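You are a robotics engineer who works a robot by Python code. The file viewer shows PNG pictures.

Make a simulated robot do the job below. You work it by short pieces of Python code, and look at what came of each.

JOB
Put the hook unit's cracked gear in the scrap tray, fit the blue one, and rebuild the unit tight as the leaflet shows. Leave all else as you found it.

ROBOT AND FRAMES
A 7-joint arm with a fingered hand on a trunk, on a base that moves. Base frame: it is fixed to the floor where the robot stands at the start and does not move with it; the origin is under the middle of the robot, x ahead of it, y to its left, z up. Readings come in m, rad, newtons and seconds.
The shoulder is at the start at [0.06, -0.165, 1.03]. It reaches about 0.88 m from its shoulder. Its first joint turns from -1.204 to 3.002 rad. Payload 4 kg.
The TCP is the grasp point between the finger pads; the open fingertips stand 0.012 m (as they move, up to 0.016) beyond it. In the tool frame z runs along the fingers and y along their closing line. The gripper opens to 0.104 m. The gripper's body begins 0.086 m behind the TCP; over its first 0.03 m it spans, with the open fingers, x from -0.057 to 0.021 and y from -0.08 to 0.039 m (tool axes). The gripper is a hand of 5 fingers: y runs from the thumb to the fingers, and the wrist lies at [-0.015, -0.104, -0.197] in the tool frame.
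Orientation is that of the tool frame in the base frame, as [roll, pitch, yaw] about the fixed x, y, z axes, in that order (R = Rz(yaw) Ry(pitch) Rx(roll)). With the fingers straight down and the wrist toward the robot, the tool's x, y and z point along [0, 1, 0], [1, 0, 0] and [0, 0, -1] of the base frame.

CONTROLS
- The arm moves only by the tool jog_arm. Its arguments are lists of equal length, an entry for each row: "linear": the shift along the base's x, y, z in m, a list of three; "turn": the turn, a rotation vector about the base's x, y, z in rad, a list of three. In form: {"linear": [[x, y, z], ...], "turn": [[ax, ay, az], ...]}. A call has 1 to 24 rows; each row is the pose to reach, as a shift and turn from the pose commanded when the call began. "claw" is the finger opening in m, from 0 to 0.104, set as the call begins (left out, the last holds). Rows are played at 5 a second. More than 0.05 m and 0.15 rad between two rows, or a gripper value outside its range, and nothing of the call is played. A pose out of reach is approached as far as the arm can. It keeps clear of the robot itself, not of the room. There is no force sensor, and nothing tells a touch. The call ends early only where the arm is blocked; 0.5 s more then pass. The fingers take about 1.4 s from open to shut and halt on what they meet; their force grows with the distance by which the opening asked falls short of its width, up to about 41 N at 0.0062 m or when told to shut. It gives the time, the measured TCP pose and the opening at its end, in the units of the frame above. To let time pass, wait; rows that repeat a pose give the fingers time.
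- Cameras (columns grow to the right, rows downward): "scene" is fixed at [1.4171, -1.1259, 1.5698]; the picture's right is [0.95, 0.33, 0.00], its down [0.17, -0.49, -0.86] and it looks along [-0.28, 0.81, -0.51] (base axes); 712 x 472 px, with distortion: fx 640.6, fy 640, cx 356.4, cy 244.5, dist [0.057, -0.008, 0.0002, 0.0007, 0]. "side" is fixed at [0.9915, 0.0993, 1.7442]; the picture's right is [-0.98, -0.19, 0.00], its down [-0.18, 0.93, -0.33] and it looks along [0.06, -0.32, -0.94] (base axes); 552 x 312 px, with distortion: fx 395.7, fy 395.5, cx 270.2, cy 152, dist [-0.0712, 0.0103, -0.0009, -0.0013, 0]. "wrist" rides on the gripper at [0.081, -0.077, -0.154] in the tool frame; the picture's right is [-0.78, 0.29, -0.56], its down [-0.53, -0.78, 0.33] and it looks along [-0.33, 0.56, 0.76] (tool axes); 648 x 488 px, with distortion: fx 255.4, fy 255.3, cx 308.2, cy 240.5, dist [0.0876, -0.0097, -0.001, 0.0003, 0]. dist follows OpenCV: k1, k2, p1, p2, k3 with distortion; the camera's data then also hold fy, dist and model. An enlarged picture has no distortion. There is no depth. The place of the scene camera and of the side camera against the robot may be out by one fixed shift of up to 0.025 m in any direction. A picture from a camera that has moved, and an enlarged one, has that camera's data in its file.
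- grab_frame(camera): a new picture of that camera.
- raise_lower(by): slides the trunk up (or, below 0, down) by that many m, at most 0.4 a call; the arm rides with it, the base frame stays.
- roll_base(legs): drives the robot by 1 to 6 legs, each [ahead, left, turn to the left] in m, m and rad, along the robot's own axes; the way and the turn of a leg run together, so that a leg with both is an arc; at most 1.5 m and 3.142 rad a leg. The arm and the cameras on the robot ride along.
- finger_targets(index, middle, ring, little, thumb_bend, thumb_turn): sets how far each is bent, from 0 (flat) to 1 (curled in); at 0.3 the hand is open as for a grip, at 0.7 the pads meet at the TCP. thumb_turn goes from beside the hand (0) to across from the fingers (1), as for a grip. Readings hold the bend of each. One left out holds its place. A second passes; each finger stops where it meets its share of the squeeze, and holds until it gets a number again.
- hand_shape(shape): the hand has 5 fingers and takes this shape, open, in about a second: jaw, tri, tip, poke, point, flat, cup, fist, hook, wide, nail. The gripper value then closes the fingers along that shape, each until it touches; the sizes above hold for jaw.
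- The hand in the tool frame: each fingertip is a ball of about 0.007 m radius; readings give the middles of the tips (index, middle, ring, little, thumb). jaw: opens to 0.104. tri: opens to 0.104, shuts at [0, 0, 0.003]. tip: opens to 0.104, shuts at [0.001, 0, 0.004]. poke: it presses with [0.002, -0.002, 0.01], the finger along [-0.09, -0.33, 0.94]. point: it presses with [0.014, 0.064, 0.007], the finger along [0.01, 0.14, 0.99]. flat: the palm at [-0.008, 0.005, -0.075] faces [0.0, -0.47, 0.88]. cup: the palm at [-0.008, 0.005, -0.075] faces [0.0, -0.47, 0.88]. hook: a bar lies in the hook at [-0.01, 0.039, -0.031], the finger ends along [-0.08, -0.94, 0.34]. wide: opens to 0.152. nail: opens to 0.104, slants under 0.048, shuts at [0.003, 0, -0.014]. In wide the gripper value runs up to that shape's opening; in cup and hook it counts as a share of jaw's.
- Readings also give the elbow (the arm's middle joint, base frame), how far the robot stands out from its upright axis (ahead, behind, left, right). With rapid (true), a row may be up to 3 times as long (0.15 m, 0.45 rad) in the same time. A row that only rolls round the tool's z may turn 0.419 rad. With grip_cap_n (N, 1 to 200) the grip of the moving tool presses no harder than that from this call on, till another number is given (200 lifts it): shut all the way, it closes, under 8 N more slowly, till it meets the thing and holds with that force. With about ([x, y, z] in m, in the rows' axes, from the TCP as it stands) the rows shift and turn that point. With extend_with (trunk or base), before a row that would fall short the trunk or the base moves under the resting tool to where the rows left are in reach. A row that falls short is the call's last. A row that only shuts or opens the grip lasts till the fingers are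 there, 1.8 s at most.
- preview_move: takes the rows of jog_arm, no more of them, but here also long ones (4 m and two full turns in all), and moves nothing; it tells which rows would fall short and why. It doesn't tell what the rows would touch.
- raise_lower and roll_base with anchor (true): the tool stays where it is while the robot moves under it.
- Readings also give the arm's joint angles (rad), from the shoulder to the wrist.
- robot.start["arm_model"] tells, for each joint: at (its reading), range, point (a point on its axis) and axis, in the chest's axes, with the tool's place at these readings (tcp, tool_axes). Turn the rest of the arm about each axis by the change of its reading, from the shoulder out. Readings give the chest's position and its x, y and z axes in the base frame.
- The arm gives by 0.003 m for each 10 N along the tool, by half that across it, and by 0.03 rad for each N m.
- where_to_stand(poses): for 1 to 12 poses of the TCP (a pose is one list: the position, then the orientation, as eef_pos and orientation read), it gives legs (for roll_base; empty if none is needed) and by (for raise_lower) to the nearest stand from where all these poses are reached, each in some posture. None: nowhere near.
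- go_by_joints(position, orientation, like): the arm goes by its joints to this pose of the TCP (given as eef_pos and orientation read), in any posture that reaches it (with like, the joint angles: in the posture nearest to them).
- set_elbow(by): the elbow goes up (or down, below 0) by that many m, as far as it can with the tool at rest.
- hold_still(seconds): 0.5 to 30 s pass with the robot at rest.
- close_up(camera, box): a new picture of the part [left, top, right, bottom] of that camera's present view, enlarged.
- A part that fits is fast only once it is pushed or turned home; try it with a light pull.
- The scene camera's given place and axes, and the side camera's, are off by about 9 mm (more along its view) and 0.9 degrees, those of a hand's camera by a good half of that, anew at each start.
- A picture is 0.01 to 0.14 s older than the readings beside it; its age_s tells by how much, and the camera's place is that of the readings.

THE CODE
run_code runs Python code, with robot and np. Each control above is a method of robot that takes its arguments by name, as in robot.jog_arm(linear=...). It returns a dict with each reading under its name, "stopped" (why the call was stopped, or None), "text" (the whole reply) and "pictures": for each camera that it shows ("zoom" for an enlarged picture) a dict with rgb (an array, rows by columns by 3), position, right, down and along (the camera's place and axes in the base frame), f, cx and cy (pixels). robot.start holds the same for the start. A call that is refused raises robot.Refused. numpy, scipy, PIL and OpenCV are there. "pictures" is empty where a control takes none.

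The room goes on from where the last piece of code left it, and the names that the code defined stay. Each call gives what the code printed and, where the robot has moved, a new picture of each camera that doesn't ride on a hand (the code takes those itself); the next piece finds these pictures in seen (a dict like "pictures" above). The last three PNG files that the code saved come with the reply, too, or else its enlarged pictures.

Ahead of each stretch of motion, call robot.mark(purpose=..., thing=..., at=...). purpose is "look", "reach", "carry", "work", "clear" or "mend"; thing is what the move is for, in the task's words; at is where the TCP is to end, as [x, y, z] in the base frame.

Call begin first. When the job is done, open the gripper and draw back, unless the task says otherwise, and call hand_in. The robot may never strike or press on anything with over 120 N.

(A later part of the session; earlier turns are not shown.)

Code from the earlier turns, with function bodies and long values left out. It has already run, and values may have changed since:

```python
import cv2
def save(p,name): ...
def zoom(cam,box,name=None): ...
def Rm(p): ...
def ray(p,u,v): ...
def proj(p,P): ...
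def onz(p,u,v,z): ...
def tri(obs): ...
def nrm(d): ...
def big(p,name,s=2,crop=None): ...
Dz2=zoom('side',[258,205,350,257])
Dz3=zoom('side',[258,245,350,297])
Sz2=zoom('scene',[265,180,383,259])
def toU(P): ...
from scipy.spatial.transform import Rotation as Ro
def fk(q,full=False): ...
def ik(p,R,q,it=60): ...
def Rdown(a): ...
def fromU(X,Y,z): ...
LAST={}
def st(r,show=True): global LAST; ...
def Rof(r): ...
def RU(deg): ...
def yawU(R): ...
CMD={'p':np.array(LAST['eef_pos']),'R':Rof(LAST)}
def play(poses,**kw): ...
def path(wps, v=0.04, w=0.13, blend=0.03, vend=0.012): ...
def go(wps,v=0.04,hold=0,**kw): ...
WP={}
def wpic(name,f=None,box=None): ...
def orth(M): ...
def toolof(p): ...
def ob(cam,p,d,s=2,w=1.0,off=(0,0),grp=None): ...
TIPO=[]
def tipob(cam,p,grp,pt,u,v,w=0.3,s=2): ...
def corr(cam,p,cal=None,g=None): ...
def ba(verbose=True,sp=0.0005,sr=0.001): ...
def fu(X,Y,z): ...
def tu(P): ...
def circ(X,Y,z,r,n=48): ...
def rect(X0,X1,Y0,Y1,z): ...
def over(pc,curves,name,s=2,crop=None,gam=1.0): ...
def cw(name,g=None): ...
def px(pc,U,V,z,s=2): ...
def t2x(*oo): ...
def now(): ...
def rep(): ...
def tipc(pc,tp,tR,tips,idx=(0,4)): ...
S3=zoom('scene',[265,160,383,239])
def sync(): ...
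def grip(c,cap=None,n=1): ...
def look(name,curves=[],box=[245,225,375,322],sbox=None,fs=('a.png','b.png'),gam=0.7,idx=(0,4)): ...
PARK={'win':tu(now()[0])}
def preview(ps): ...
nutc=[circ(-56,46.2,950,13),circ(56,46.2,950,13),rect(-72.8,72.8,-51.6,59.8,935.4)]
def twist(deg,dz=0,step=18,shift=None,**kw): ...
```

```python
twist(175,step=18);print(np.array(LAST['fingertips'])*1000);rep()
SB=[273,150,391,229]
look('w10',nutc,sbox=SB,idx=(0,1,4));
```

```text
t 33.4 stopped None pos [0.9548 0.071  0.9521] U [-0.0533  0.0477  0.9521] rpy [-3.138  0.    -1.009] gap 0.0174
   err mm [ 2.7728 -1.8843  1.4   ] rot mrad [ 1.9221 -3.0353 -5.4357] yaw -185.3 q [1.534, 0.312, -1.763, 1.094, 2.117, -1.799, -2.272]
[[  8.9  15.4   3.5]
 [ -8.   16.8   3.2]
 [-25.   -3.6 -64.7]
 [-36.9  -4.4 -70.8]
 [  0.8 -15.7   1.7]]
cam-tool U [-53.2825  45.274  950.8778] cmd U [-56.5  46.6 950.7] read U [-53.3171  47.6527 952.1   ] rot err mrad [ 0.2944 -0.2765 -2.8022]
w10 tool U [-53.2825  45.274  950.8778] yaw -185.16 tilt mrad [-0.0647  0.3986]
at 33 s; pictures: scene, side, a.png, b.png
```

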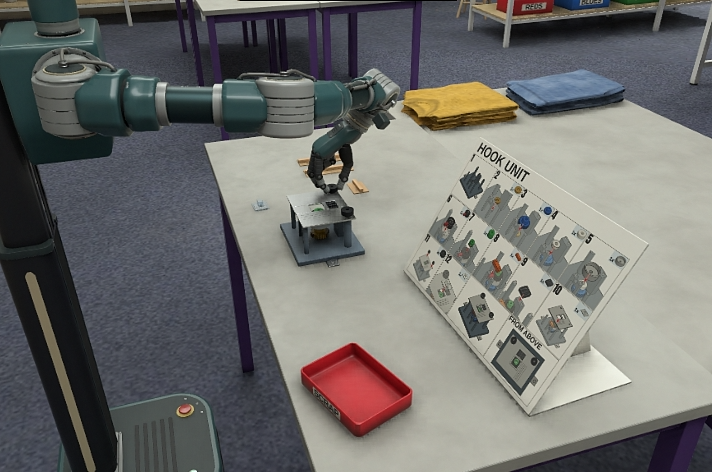

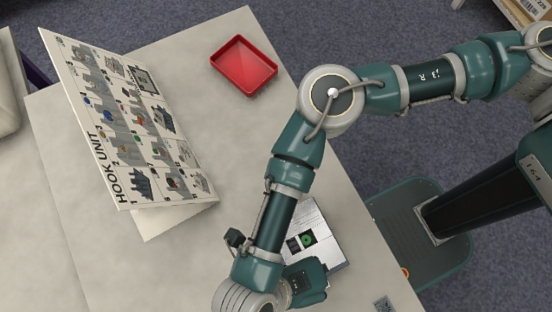

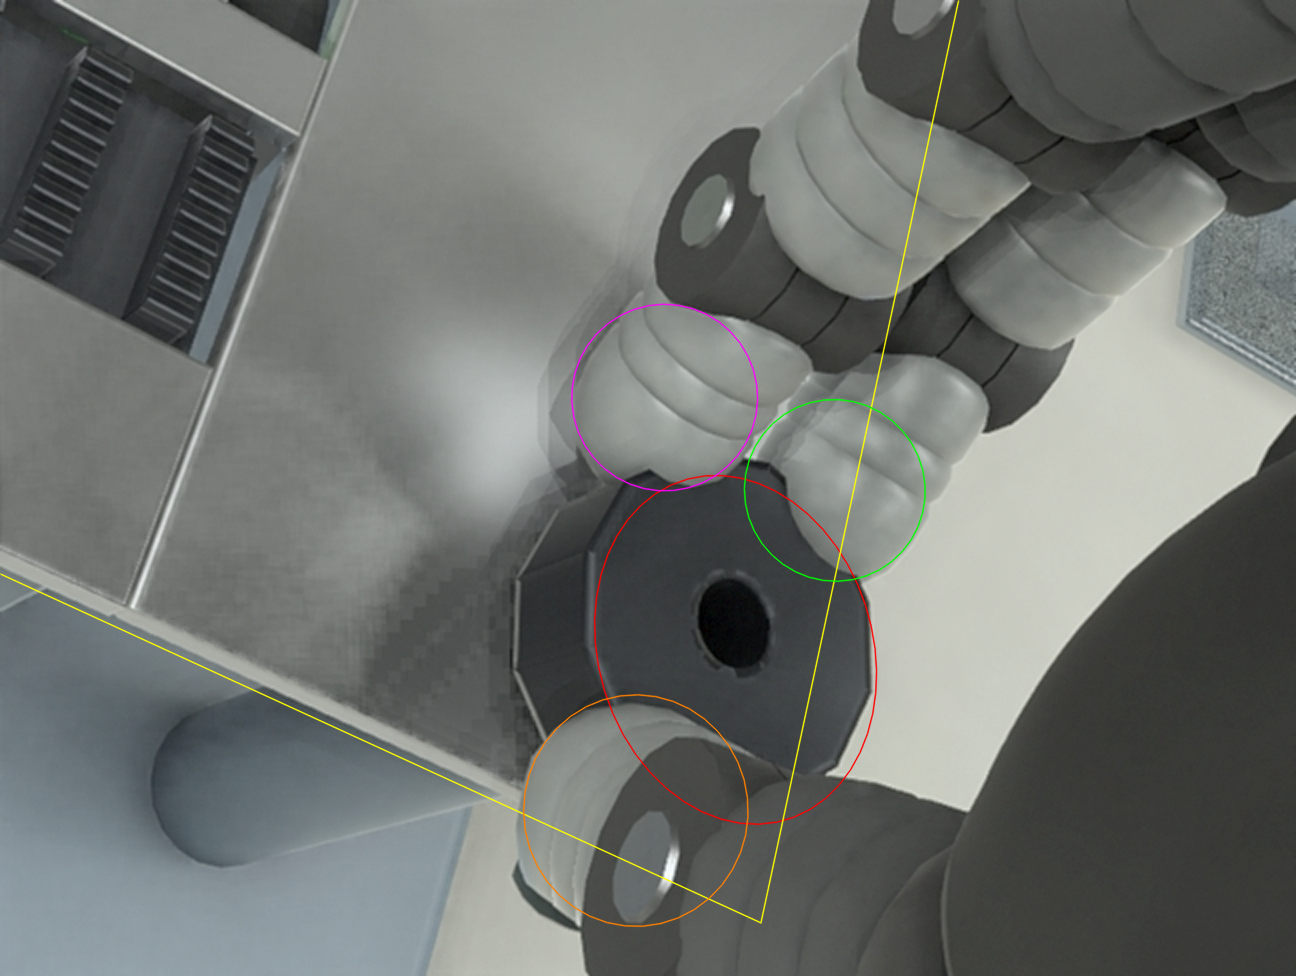

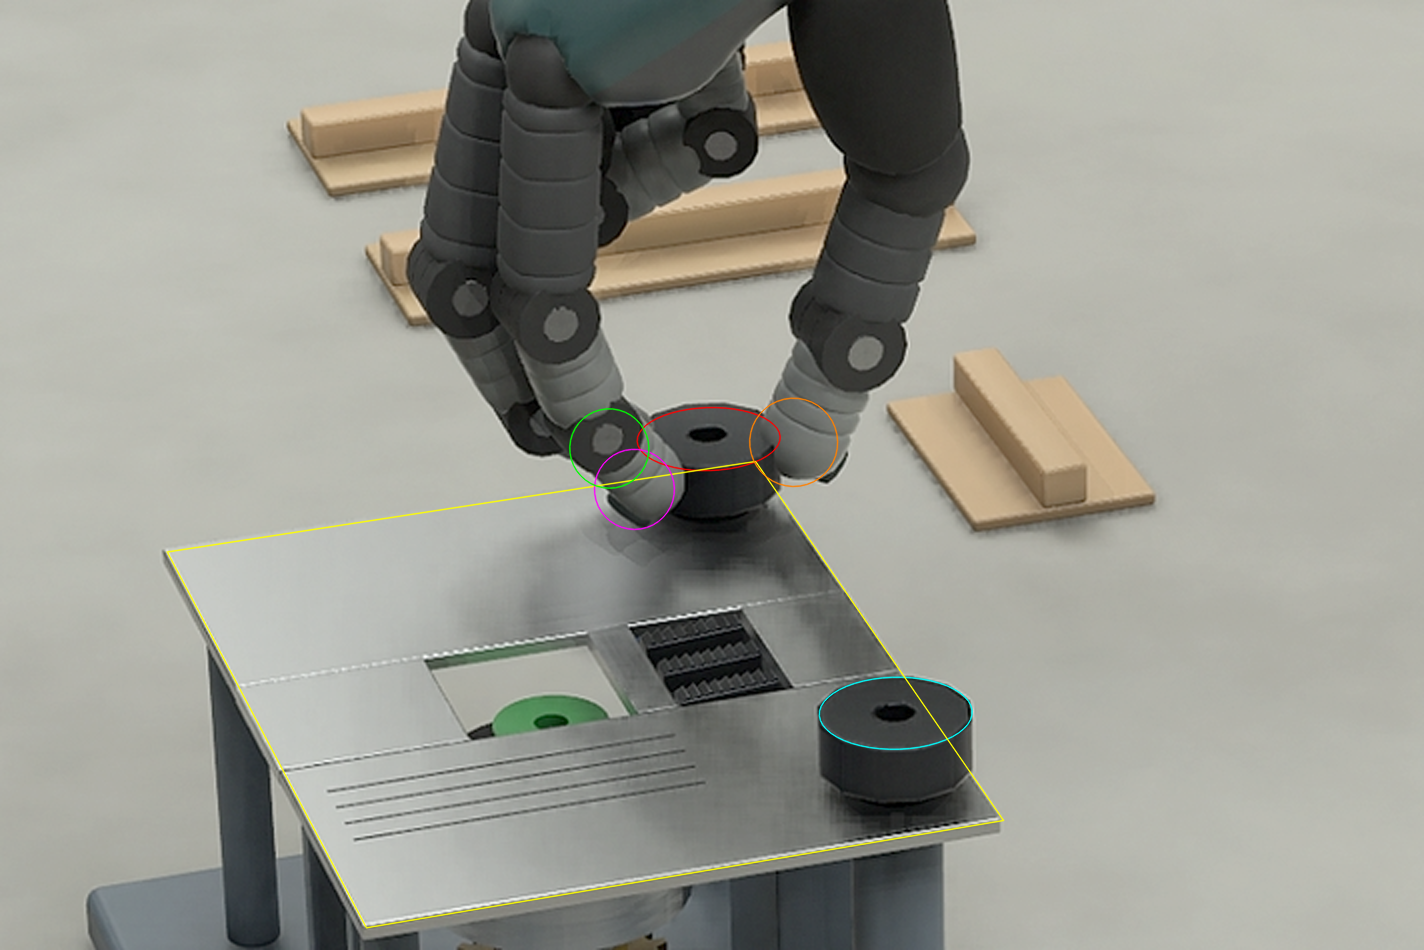

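```python
def darkc(p,u,v,ru=13,rv=7,s=2):
    g=cv2.GaussianBlur(p['rgb'].astype(np.float32).mean(2),(0,0),0.7)
    u=(u+.5)/s-.5;v=(v+.5)/s-.5
    for it in range(3):
        yy,xx=np.mgrid[:g.shape[0],:g.shape[1]];m=((xx-u)/ru)**2+((yy-v)/rv)**2<1
        lo,hi=np.percentile(g[m],5),np.percentile(g[m],85);w=np.clip((hi-g)/(hi-lo)*2-0.5,0,1)*m
        u,v=(w*xx).sum()/w.sum(),(w*yy).sum()/w.sum()
    return u,v
def zat(pc,u,v,X,Y):
    d=ray(pc,u,v);P=fu(X,Y,0);t=((P-pc['position'])[:2]@d[:2])/(d[:2]@d[:2]);return tu(pc['position']+t*d)
for nm,p,u,v in [('start',Sz2,804,77),('90',WP['w9s'],720,436),('265',WP['w10s'],708,434)]:
    a=darkc(p,u,v);print(nm,a,zat(corr('s',p),*a,-56.05,46.2))
for nm,p,u,v in [('start',Sz2,990,351),('90',WP['w9s'],906,712),('265',WP['w10s'],894,712)]:
    a=darkc(p,u,v);print(nm,a,zat(corr('s',p),*a,55.8,46.2))
```

```text
start (np.float64(401.7280411454763), np.float64(38.714251845198426)) [-56.0522  46.192  950.1271]
90 (np.float64(359.4518421400137), np.float64(218.02570060162964)) [-56.1019  46.0153 950.345 ]
265 (np.float64(353.2406861554073), np.float64(216.92701763521325)) [-56.0995  46.0237 950.7877]
start (np.float64(495.12203405828234), np.float64(175.71065501514934)) [ 55.8065  46.2211 950.011 ]
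90 (np.float64(452.9243127625502), np.float64(356.15975183619634)) [ 55.7514  46.0427 949.834 ]
265 (np.float64(446.6630801595027), np.float64(356.13118540063965)) [ 55.7453  46.023  949.8454]
at 33 s; pictures: none, as the robot has not moved
```

```python
def nutz(X,Y,zg,name='n',save_=None):
    s=zoom('scene',SB if X<0 else SBR);WP[name]=s;sc=corr('s',s)
    u,v=proj(sc,fu(X,Y,zg))[0];a=darkc(s,u*2+.5,v*2+.5);z=zat(sc,*a,X,Y)
    if save_: over(sc,[circ(X,Y,z[2],13)],save_,gam=0.7)
    print('nut top',z+[0,0,0.17]);return z[2]+0.17
SBR=[280,165,398,244]
def shiftz(dz,**kw): return play([(CMD['p']+[0,0,dz/1000],CMD['R'])],**kw)
grip(0.04)
twist(-265,step=20.5)
shiftz(-0.8)
grip(0.0,cap=25)
try: twist(265,dz=2.0,step=20.5)
except robot.Refused as e: print('refused',e)
nutz(-56.05,46.2,951.5)
look('w11',nutc,sbox=SB,idx=(0,1,4));
```

```text
t 35.6 stopped None pos [0.9514 0.0739 0.9511] U [-0.0577  0.0467  0.9511] rpy [ 3.138  0.003 -1.007] gap 0.0406
   err mm [-0.6272  1.0157  0.4   ] rot mrad [ 0.6078  4.6409 -3.4303] yaw -185.2 q [1.531, 0.312, -1.761, 1.1, 2.121, -1.796, -2.267]
   tips [  9.6  27.9   4.2  -8.4  26.1   3.3 -25.5  -6.9 -55.2 -35.7  -7.6 -61.6   0.3 -28.1   3. ]
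t 39.3 stopped None pos [0.9514 0.074  0.9512] U [-0.0578  0.0468  0.9512] rpy [-3.14   0.     0.646] gap 0.0406
   err mm [-0.6272  1.1157  0.5   ] rot mrad [ 1.2676  0.9642 -8.4985] yaw -90.5 q [1.499, 0.281, -1.702, 1.538, 1.3, -2.033, 2.803]
t 40.0 stopped None pos [0.9518 0.074  0.9489] U [-0.0575  0.0471  0.9489] rpy [-3.141  0.001  0.648] gap 0.0406
   err mm [-0.2272  1.1157 -1.    ] rot mrad [-0.1348  1.1546 -6.4988] yaw -90.4 q [1.511, 0.276, -1.737, 1.532, 1.314, -2.002, 2.806]
t 41.7 stopped None pos [0.9516 0.0739 0.9495] U [-0.0576  0.0469  0.9495] rpy [3.141 0.003 0.648] gap 0.0187
   err mm [-0.4272  1.0157 -0.4   ] rot mrad [-2.2899  2.0267 -6.4976] yaw -90.4 q [1.511, 0.276, -1.737, 1.534, 1.316, -2.004, 2.81]
   tips [  9.3  15.9   4.2 -11.   15.3   3.4 -25.   -6.9 -60.1 -35.4  -7.9 -65.8   0.7 -16.4   2.2]
t 45.1 stopped None pos [0.9537 0.0716 0.9501] U [-0.0545  0.0471  0.9501] rpy [-3.141  0.004 -1.014] gap 0.016
   err mm [ 1.6728 -1.2843 -1.8   ] rot mrad [  3.7006   1.6301 -10.4369] yaw -185.6 q [1.539, 0.314, -1.789, 1.1, 2.136, -1.775, -2.276]
nut top [-56.0962  46.0356 951.7093]
w11 tool U [-54.7486  45.6333 950.8972] yaw -185.66 tilt mrad [-3.8723  2.1129]
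at 45 s; pictures: scene, side, a.png, b.png
```

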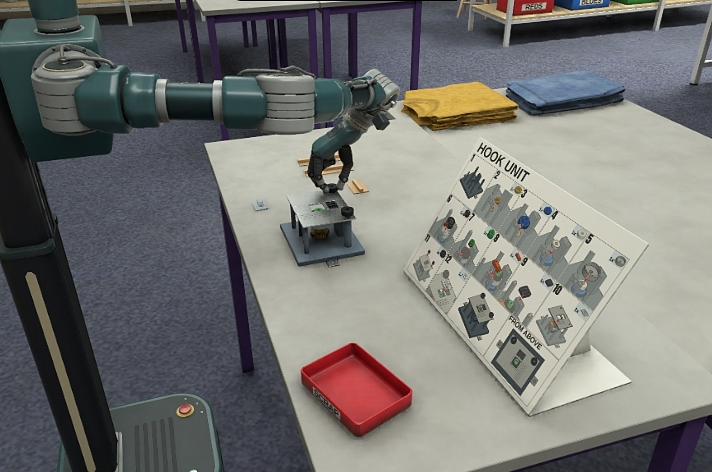

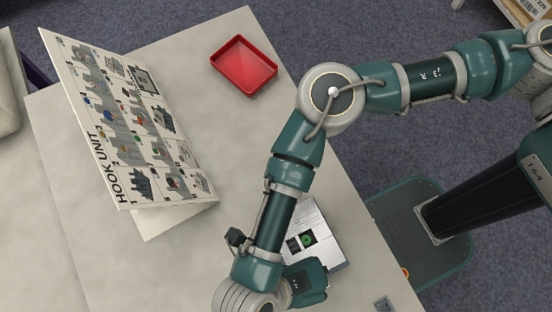

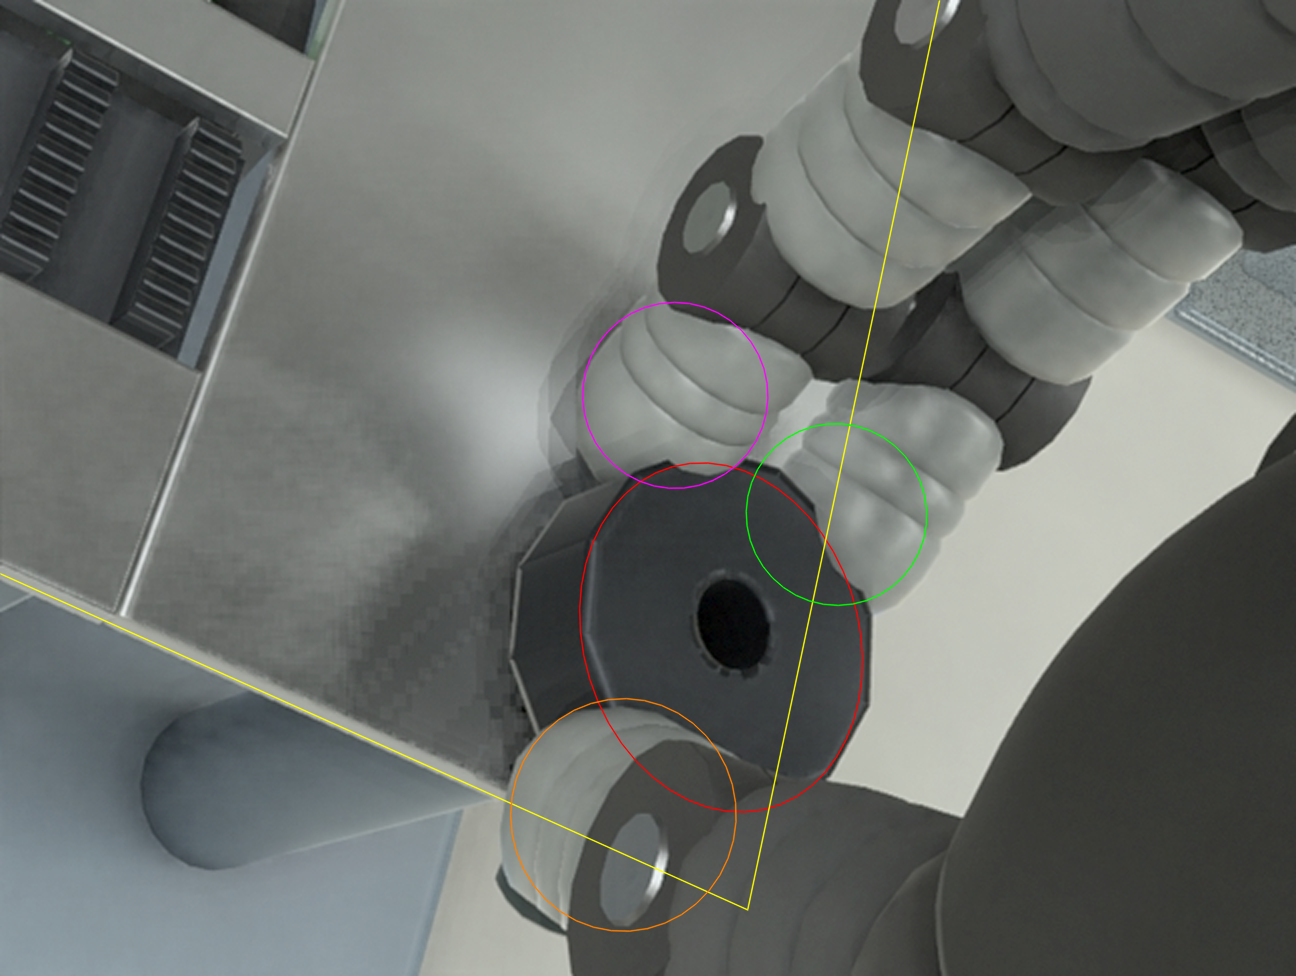

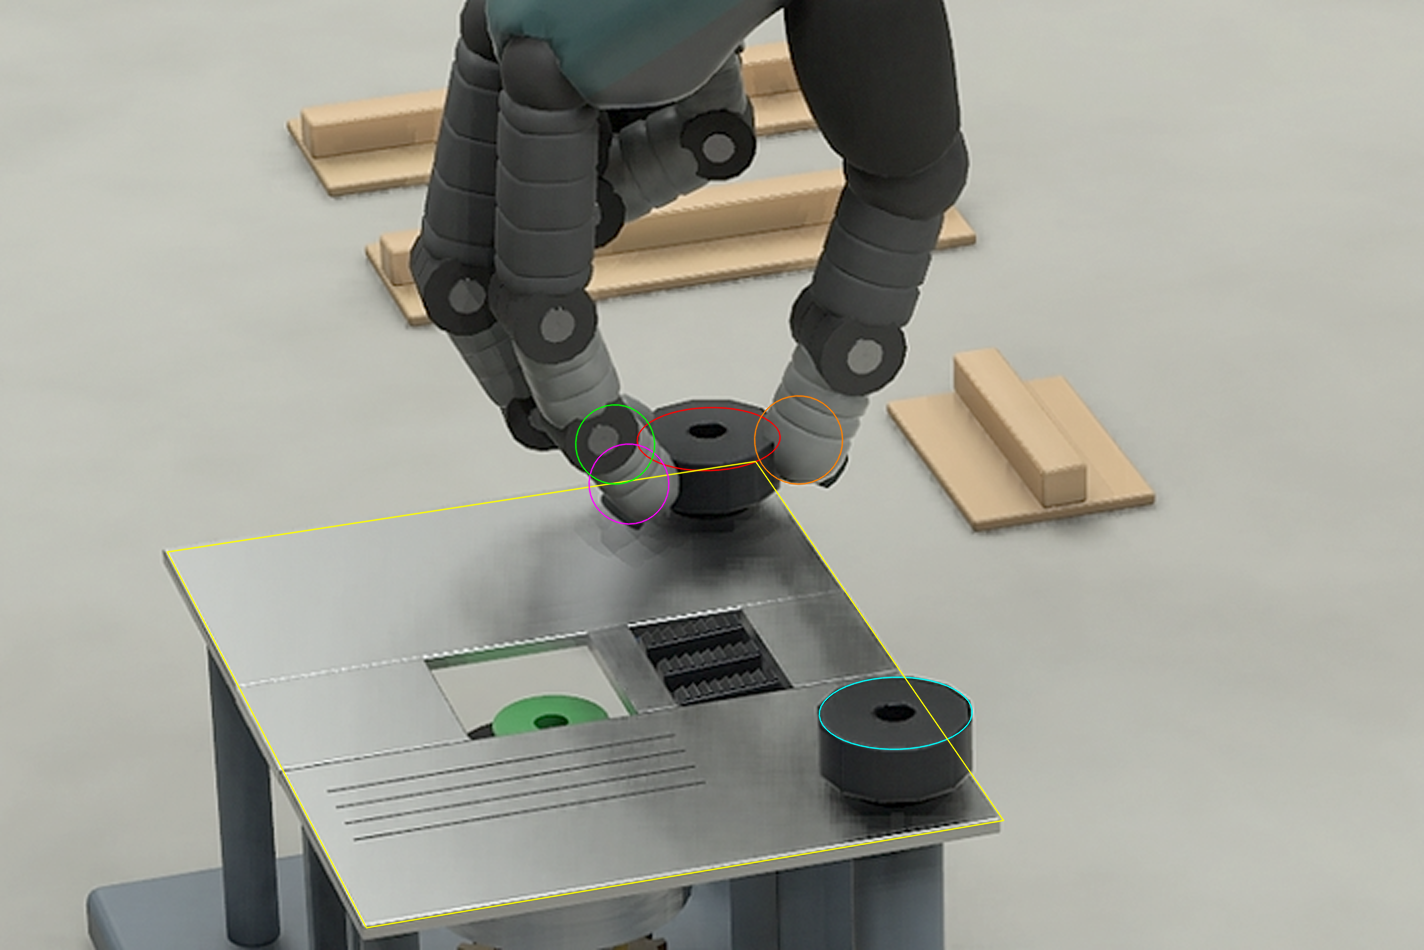

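```python
import io,contextlib
def quiet(f,*a,**k):
    b=io.StringIO()
    with contextlib.redirect_stdout(b): r=f(*a,**k)
    if 'STOPPED' in b.getvalue(): print(b.getvalue());raise RuntimeError('stopped')
    return r
def unscrew(X,Y,top,n=3,span=265):
    for i in range(n):
        quiet(grip,0.04)
        quiet(twist,-span,dz=(top-1.05)-CMD['p'][2]*1000,step=20.5)
        quiet(grip,0.0,cap=20)
        quiet(twist,span,dz=2.4,step=20.5)
        z=nutz(X,Y,top+1.0);print('rise',z-top,'gap',LAST['finger_gap'],LAST['joint angles'])
        d=z-top;top=z
        if abs(d-span/360)>0.35: break
    return top
topL=unscrew(-56.05,46.2,951.71)
look('w12',nutc,sbox=SB,idx=(0,1,4));
```

```text
nut top [-56.0901  46.0574 952.4266]
rise 0.7165656952735162 gap 0.0182 [1.531, 0.316, -1.777, 1.1, 2.128, -1.778, -2.279]
nut top [-56.0803  46.0921 953.1621]
rise 0.7354955960292955 gap 0.0187 [1.543, 0.312, -1.78, 1.1, 2.129, -1.785, -2.278]
nut top [-56.0864  46.0703 953.9113]
rise 0.7492148335719548 gap 0.0174 [1.534, 0.318, -1.759, 1.105, 2.117, -1.792, -2.269]
w12 tool U [-56.2733  45.644  953.5995] yaw -185.15 tilt mrad [-7.3472  5.0111]
at 77 s; pictures: scene, side, a.png, b.png
```

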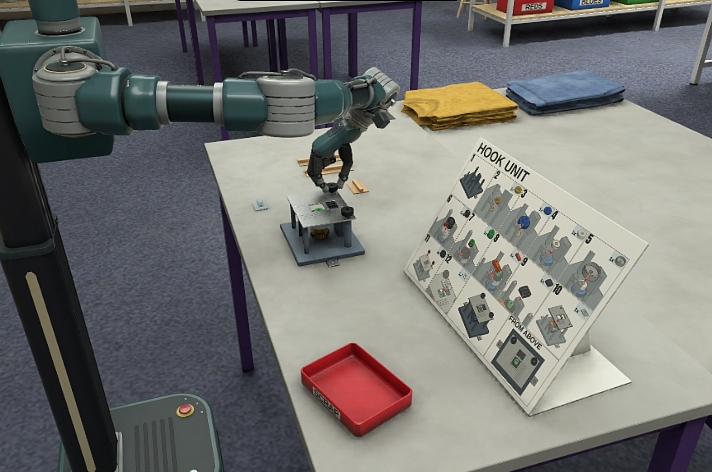

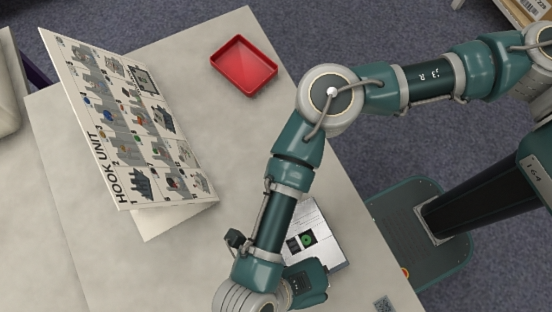

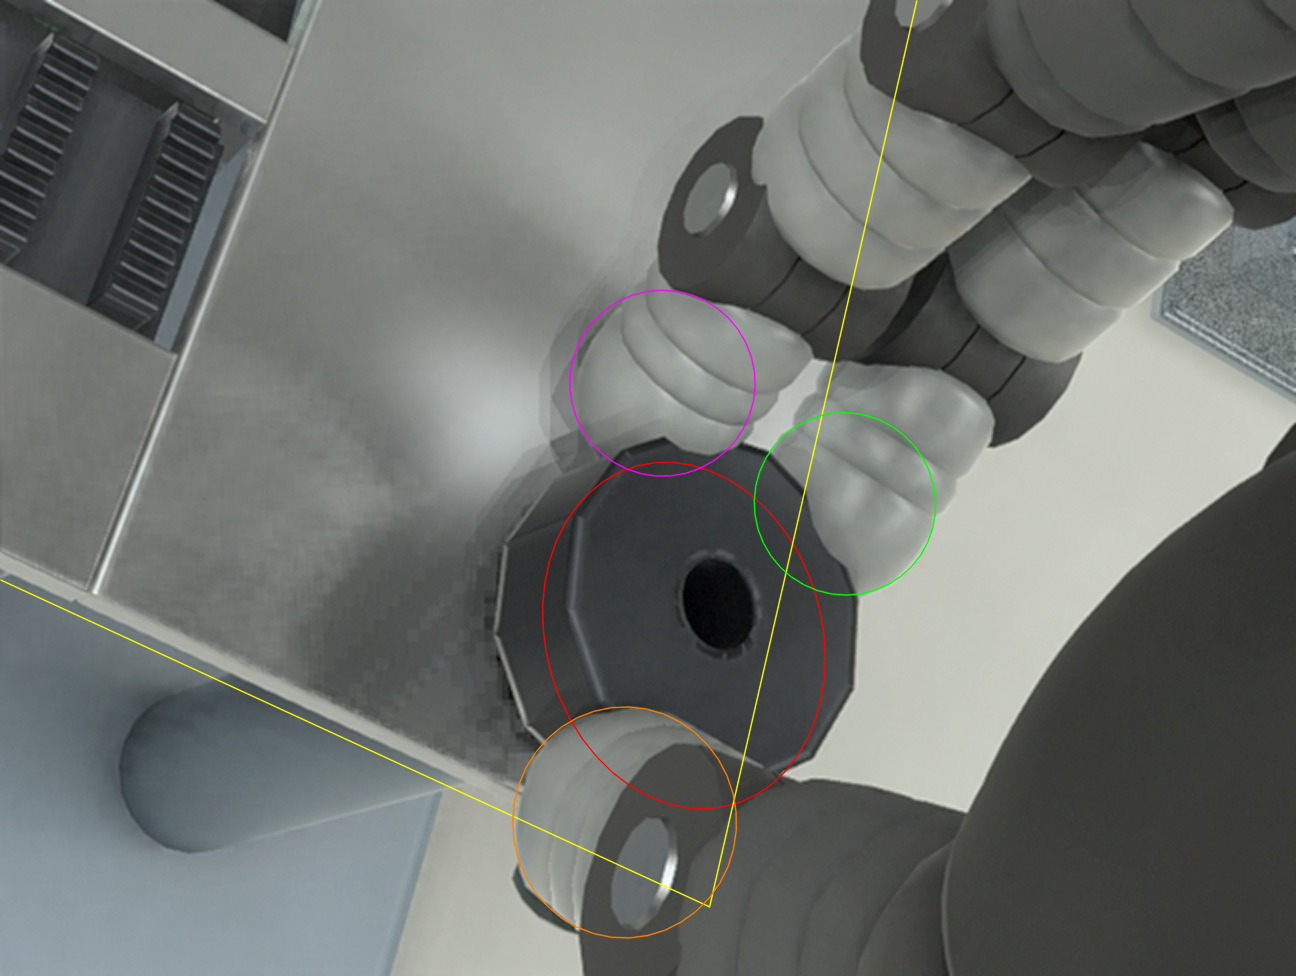

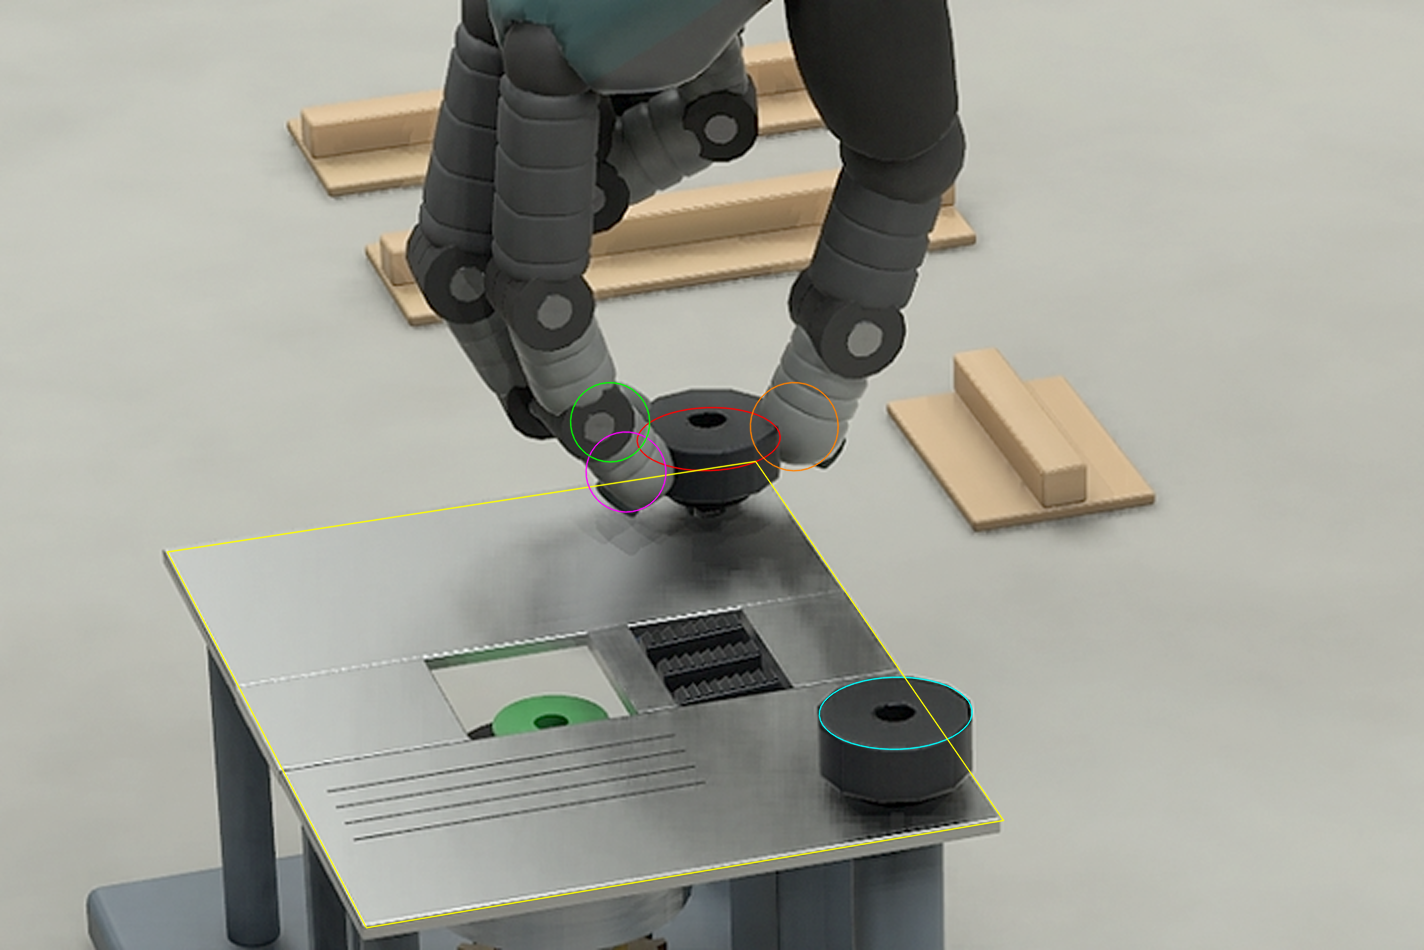

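```python
topL=unscrew(-56.05,46.2,topL,n=3)
look('w12',nutc,sbox=SB,idx=(0,1,4))
```

```text
nut top [-56.1134  45.9743 956.2835]
rise 2.372258614694829 gap 0.0155 [1.548, 0.314, -1.775, 1.101, 2.138, -1.794, -2.267]
w12 tool U [-54.045   45.32   954.4385] yaw -185.34 tilt mrad [-3.7231 -0.1477]
at 89 s; pictures: scene, side, a.png, b.png
```

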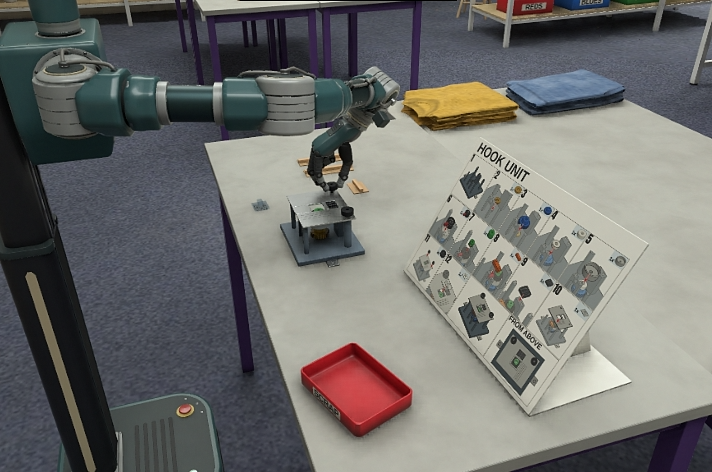

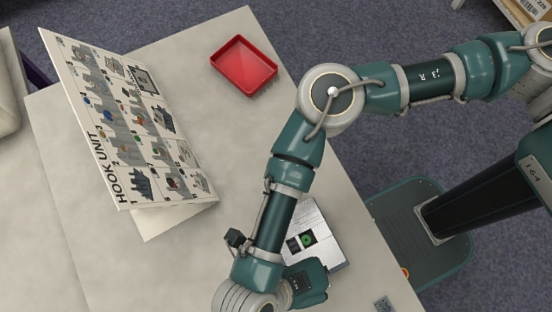

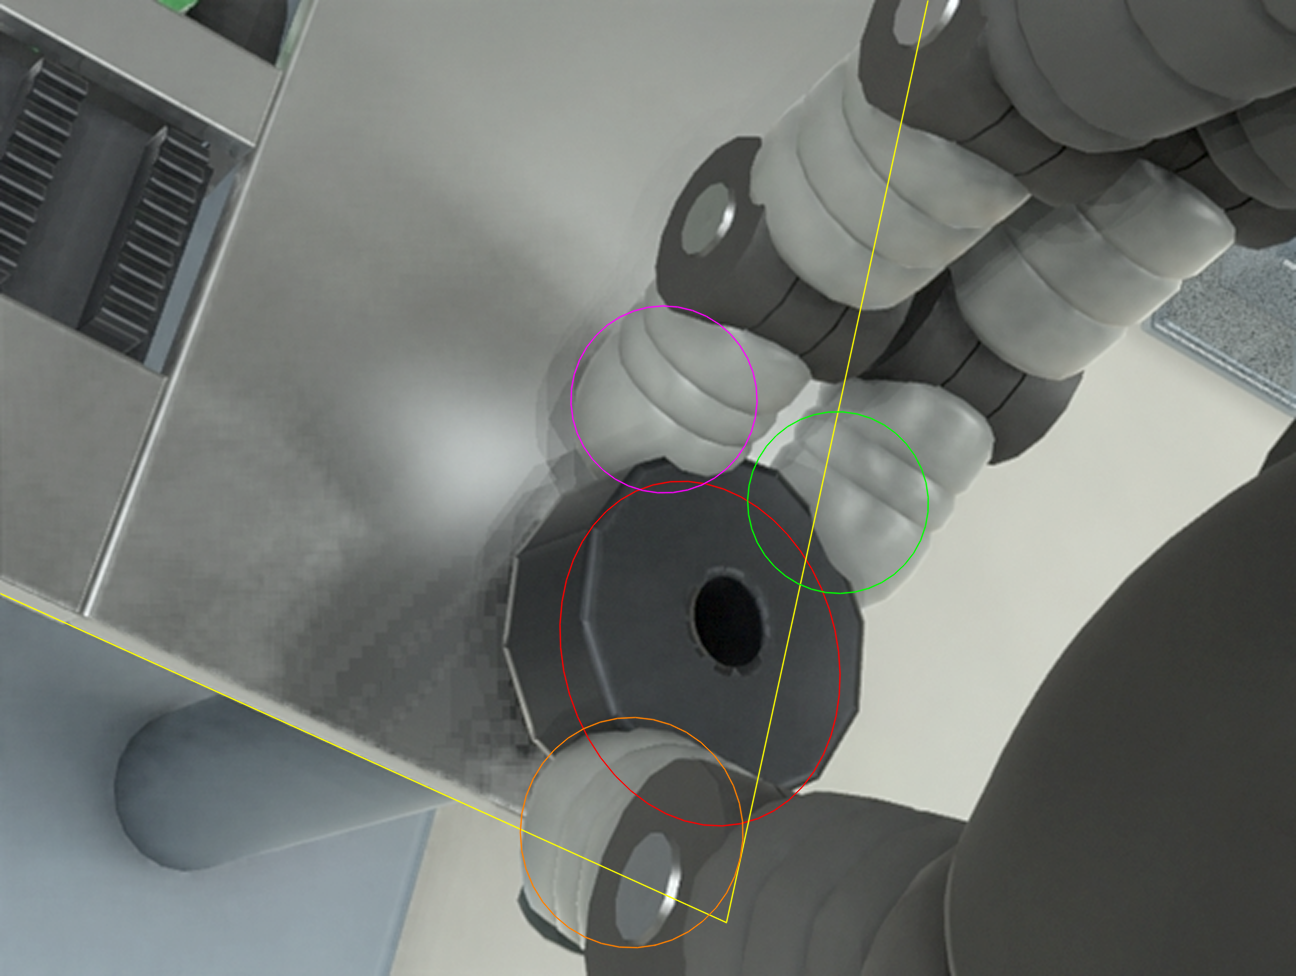

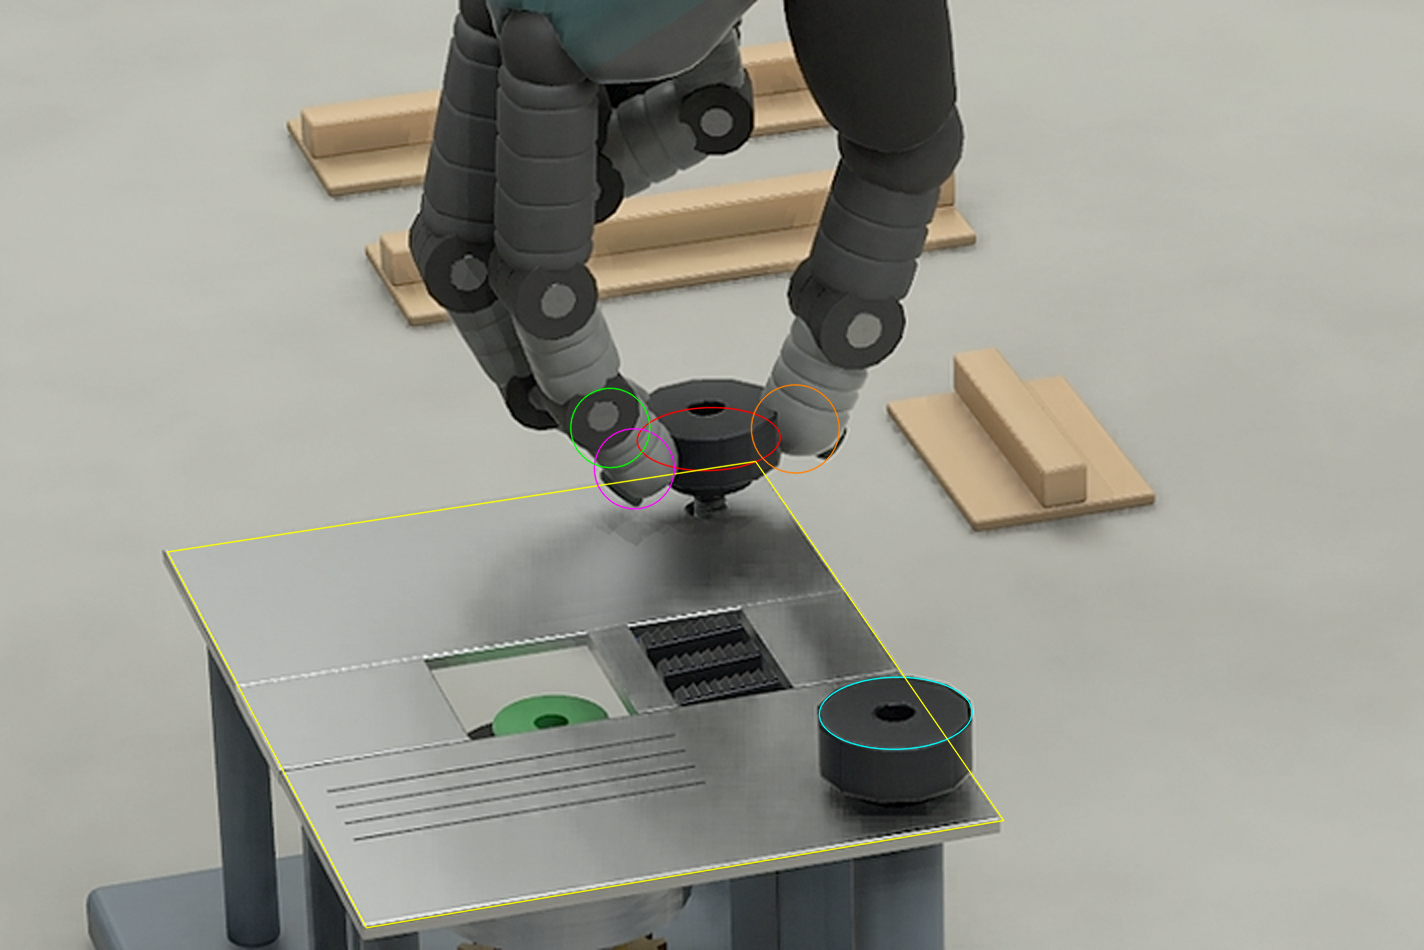

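```python
print(tu(CMD['p']))
robot.mark(purpose='carry',thing='left thumb nut',at=list(map(float,fu(-190,-10,863.7))))
go([(fu(-56.5,46.6,968),RU(175),0.01),(fu(-80,40,985),RU(150)),(fu(-165,0,950),RU(70)),(fu(-190,-10,890),RU(30)),(fu(-190,-10,866.5),RU(30),0.012)]);rep()
pc,sc=look('w13',[circ(-190,-10,850.4,13),circ(-190,-10,867.5,13)],idx=(0,1,4));
```

```text
[-56.5     46.6    955.2613]
t 94.4 stopped None pos [0.8237 0.1462 0.8671] U [-0.1928 -0.0106  0.8671] rpy [3.138 0.001 2.747] gap 0.0155
   err mm [-2.1538  1.8589  0.6   ] rot mrad [ 2.9343 -2.3015 -1.8918] yaw 29.9 q [1.452, 0.396, -1.967, 1.953, 0.592, -1.005, 1.422]
cam-tool U [-192.7113   -9.9001  867.6952] cmd U [-190.   -10.   866.5] read U [-192.7859  -10.5771  867.1   ] rot err mrad [ 4.9433 -1.8406 -0.1396]
w13 tool U [-192.7113   -9.9001  867.6952] yaw 29.99 tilt mrad [-2.8009  4.4697]
at 94 s; pictures: scene, side, a.png, b.png
```

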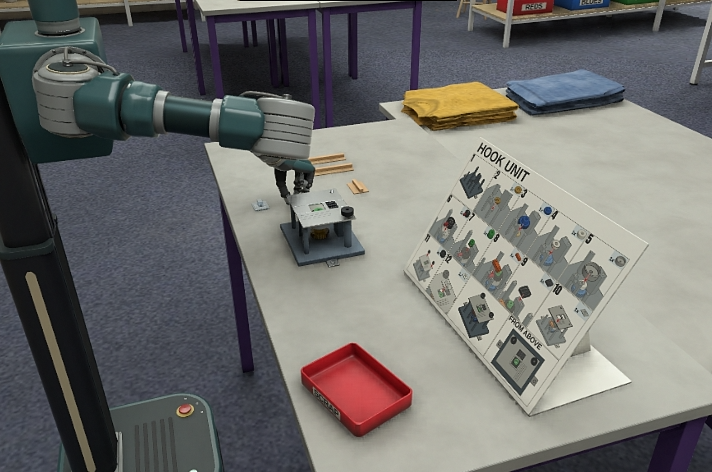

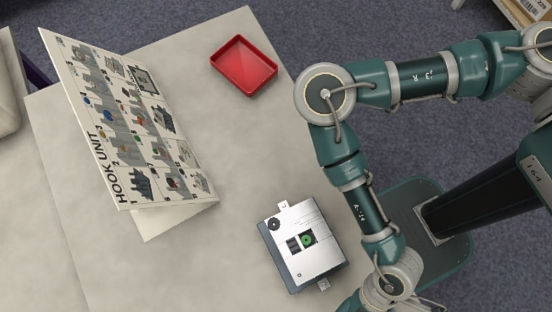

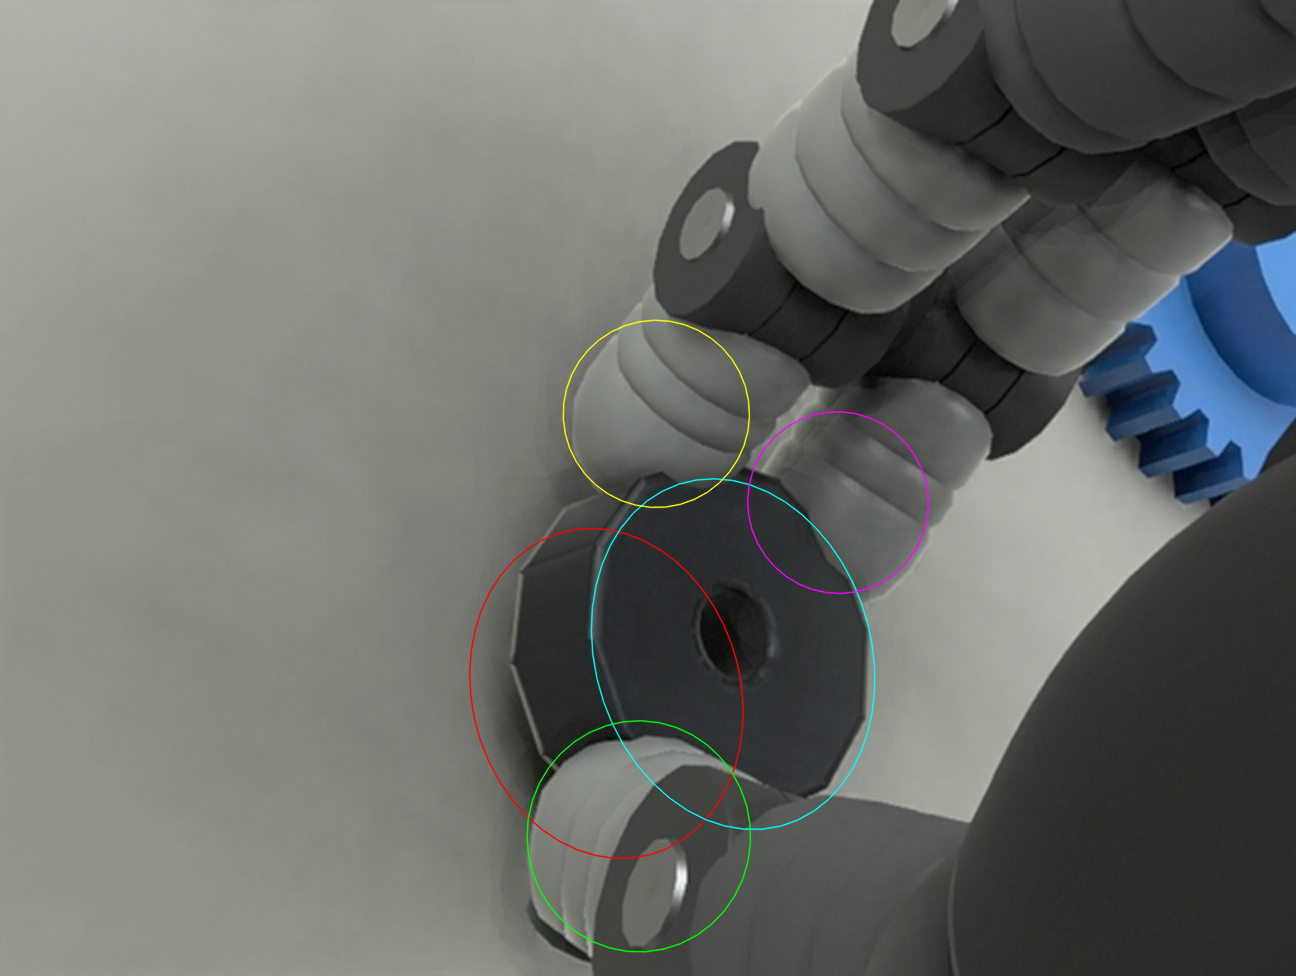

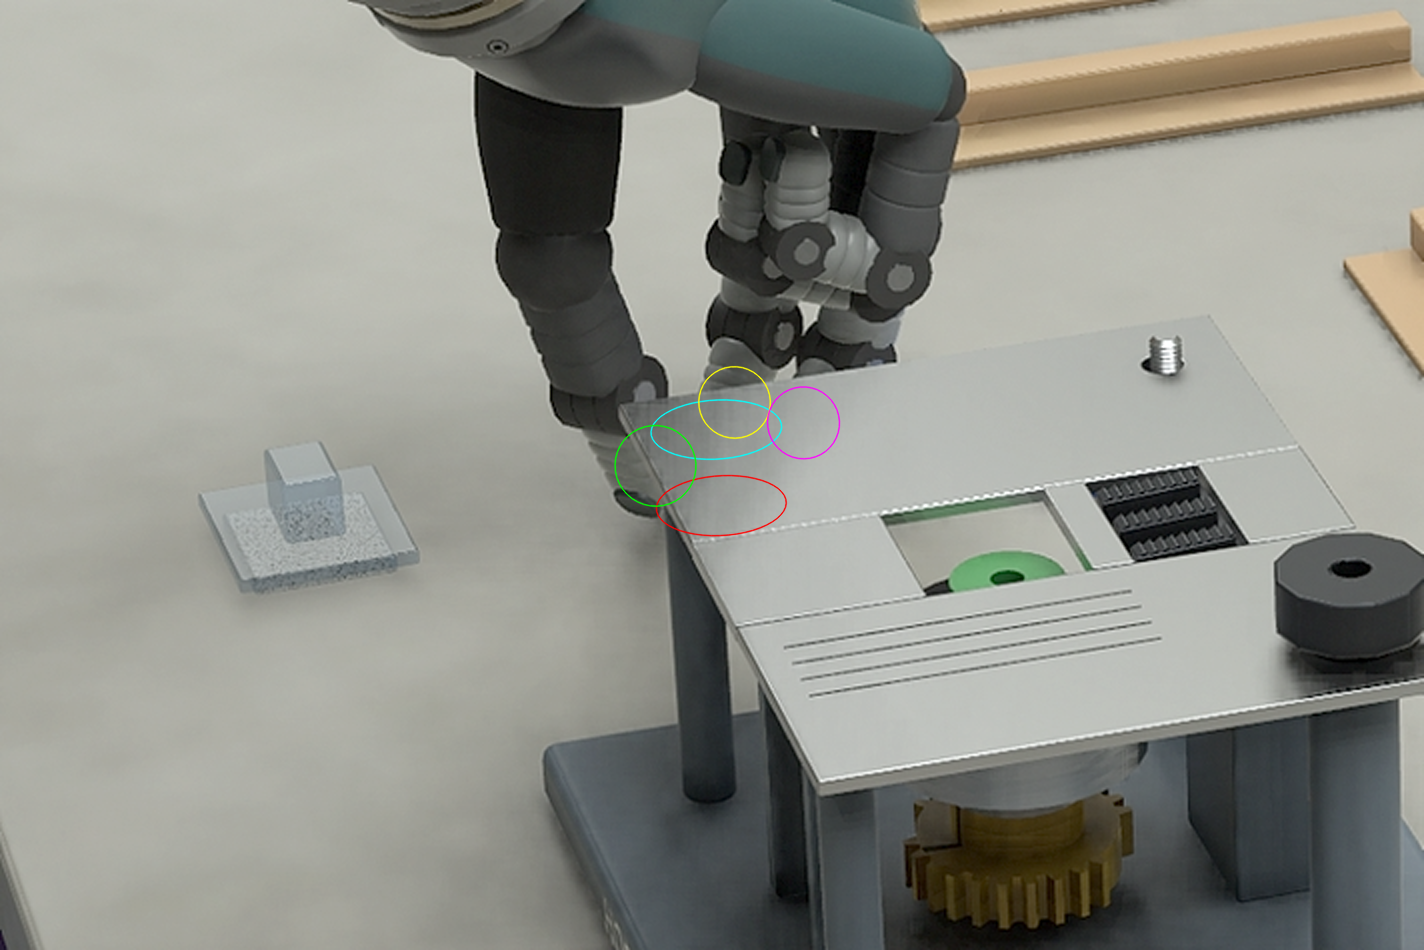

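```python
go([(fu(-190,-10,863.2),RU(30))],v=0.006);rep()
robot.mark(purpose='clear',thing='left thumb nut',at=list(map(float,fu(-190,-10,900))))
grip(0.042)
wpic('w14',box=[245,225,375,322]);PARK['nutL']=tu(CMD['p'])
robot.mark(purpose='reach',thing='right thumb nut',at=list(map(float,fu(55.5,46.6,950))))
go([(fu(-190,-10,900),RU(30)),(fu(-150,10,985),RU(0)),(fu(20,40,995),RU(-70)),(fu(55.3,46.6,975),RU(-90)),(fu(55.3,46.6,962),RU(-90),0.012)]);rep()
pc,sc=look('w15',nutc,box=[190,190,390,340],sbox=SBR,idx=(0,1,4));big(WP['w14'],'c.png')
preview([(fu(55.3,46.6,950),RU(a)) for a in range(-90,181,30)]);
```

```text
t 94.9 stopped None pos [0.8236 0.1461 0.8625] U [-0.1928 -0.0107  0.8625] rpy [3.136 0.001 2.749] gap 0.0156
   err mm [-2.2538  1.7589 -0.7   ] rot mrad [ 4.7844 -3.0638  0.1092] yaw 30.0 q [1.454, 0.389, -1.981, 1.944, 0.583, -0.993, 1.435]
cam-tool U [-193.2593  -11.8581  864.4692] cmd U [-190.   -10.   863.2] read U [-192.7675  -10.7173  862.5   ] rot err mrad [ 5.6035 -2.2833  1.2068]
t 96.6 stopped None pos [0.8259 0.1454 0.8623] U [-0.1908 -0.0093  0.8623] rpy [3.136 0.001 2.747] gap 0.0417
   err mm [ 0.0462  1.0589 -0.9   ] rot mrad [ 4.7814 -3.0686 -1.8908] yaw 29.9 q [1.45, 0.391, -1.983, 1.944, 0.581, -0.993, 1.435]
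   tips [  8.4  27.9   3.9  -7.1  27.8   4.  -25.2  -7.4 -57.1 -35.6  -8.2 -60.8   0.1 -28.4   3.1]
t 101.1 stopped None pos [ 1.0188 -0.013   0.9604] U [0.0523 0.0473 0.9604] rpy [-3.14  -0.001  0.65 ] gap 0.0419
   err mm [-1.2868  2.8126 -1.6   ] rot mrad [ 1.8727  0.172  -4.4977] yaw -90.3 q [1.721, 0.527, -1.988, 1.707, 1.391, -1.806, 2.719]
cam-tool U [ 54.8757  46.6125 962.6747] cmd U [ 55.3  46.6 962. ] read U [ 52.2853  47.2914 960.4   ] rot err mrad [ 0.2911  0.4001 -4.6697]
w15 tool U [ 54.8757  46.6125 962.6747] yaw -90.27 tilt mrad [-0.4749 -0.1391]
would fall short: row 8, 9, 10 (row 8: joint 3, 7 at its end (1 is at the shoulder); short by 0.002 m and 1.885 rad; another posture of the arm reaches the last pose; with extend_with the robot looks for a place from which the rows are in reach)
fingertips at the last pose, as now bent (base frame): [[1.002, -0.038, 0.945], [0.992, -0.025, 0.945], [1.01, 0.01, 1.005], [1.004, 0.019, 1.011], [1.042, 0.003, 0.946]]
at 101 s; pictures: scene, side, a.png, b.png, c.png
```

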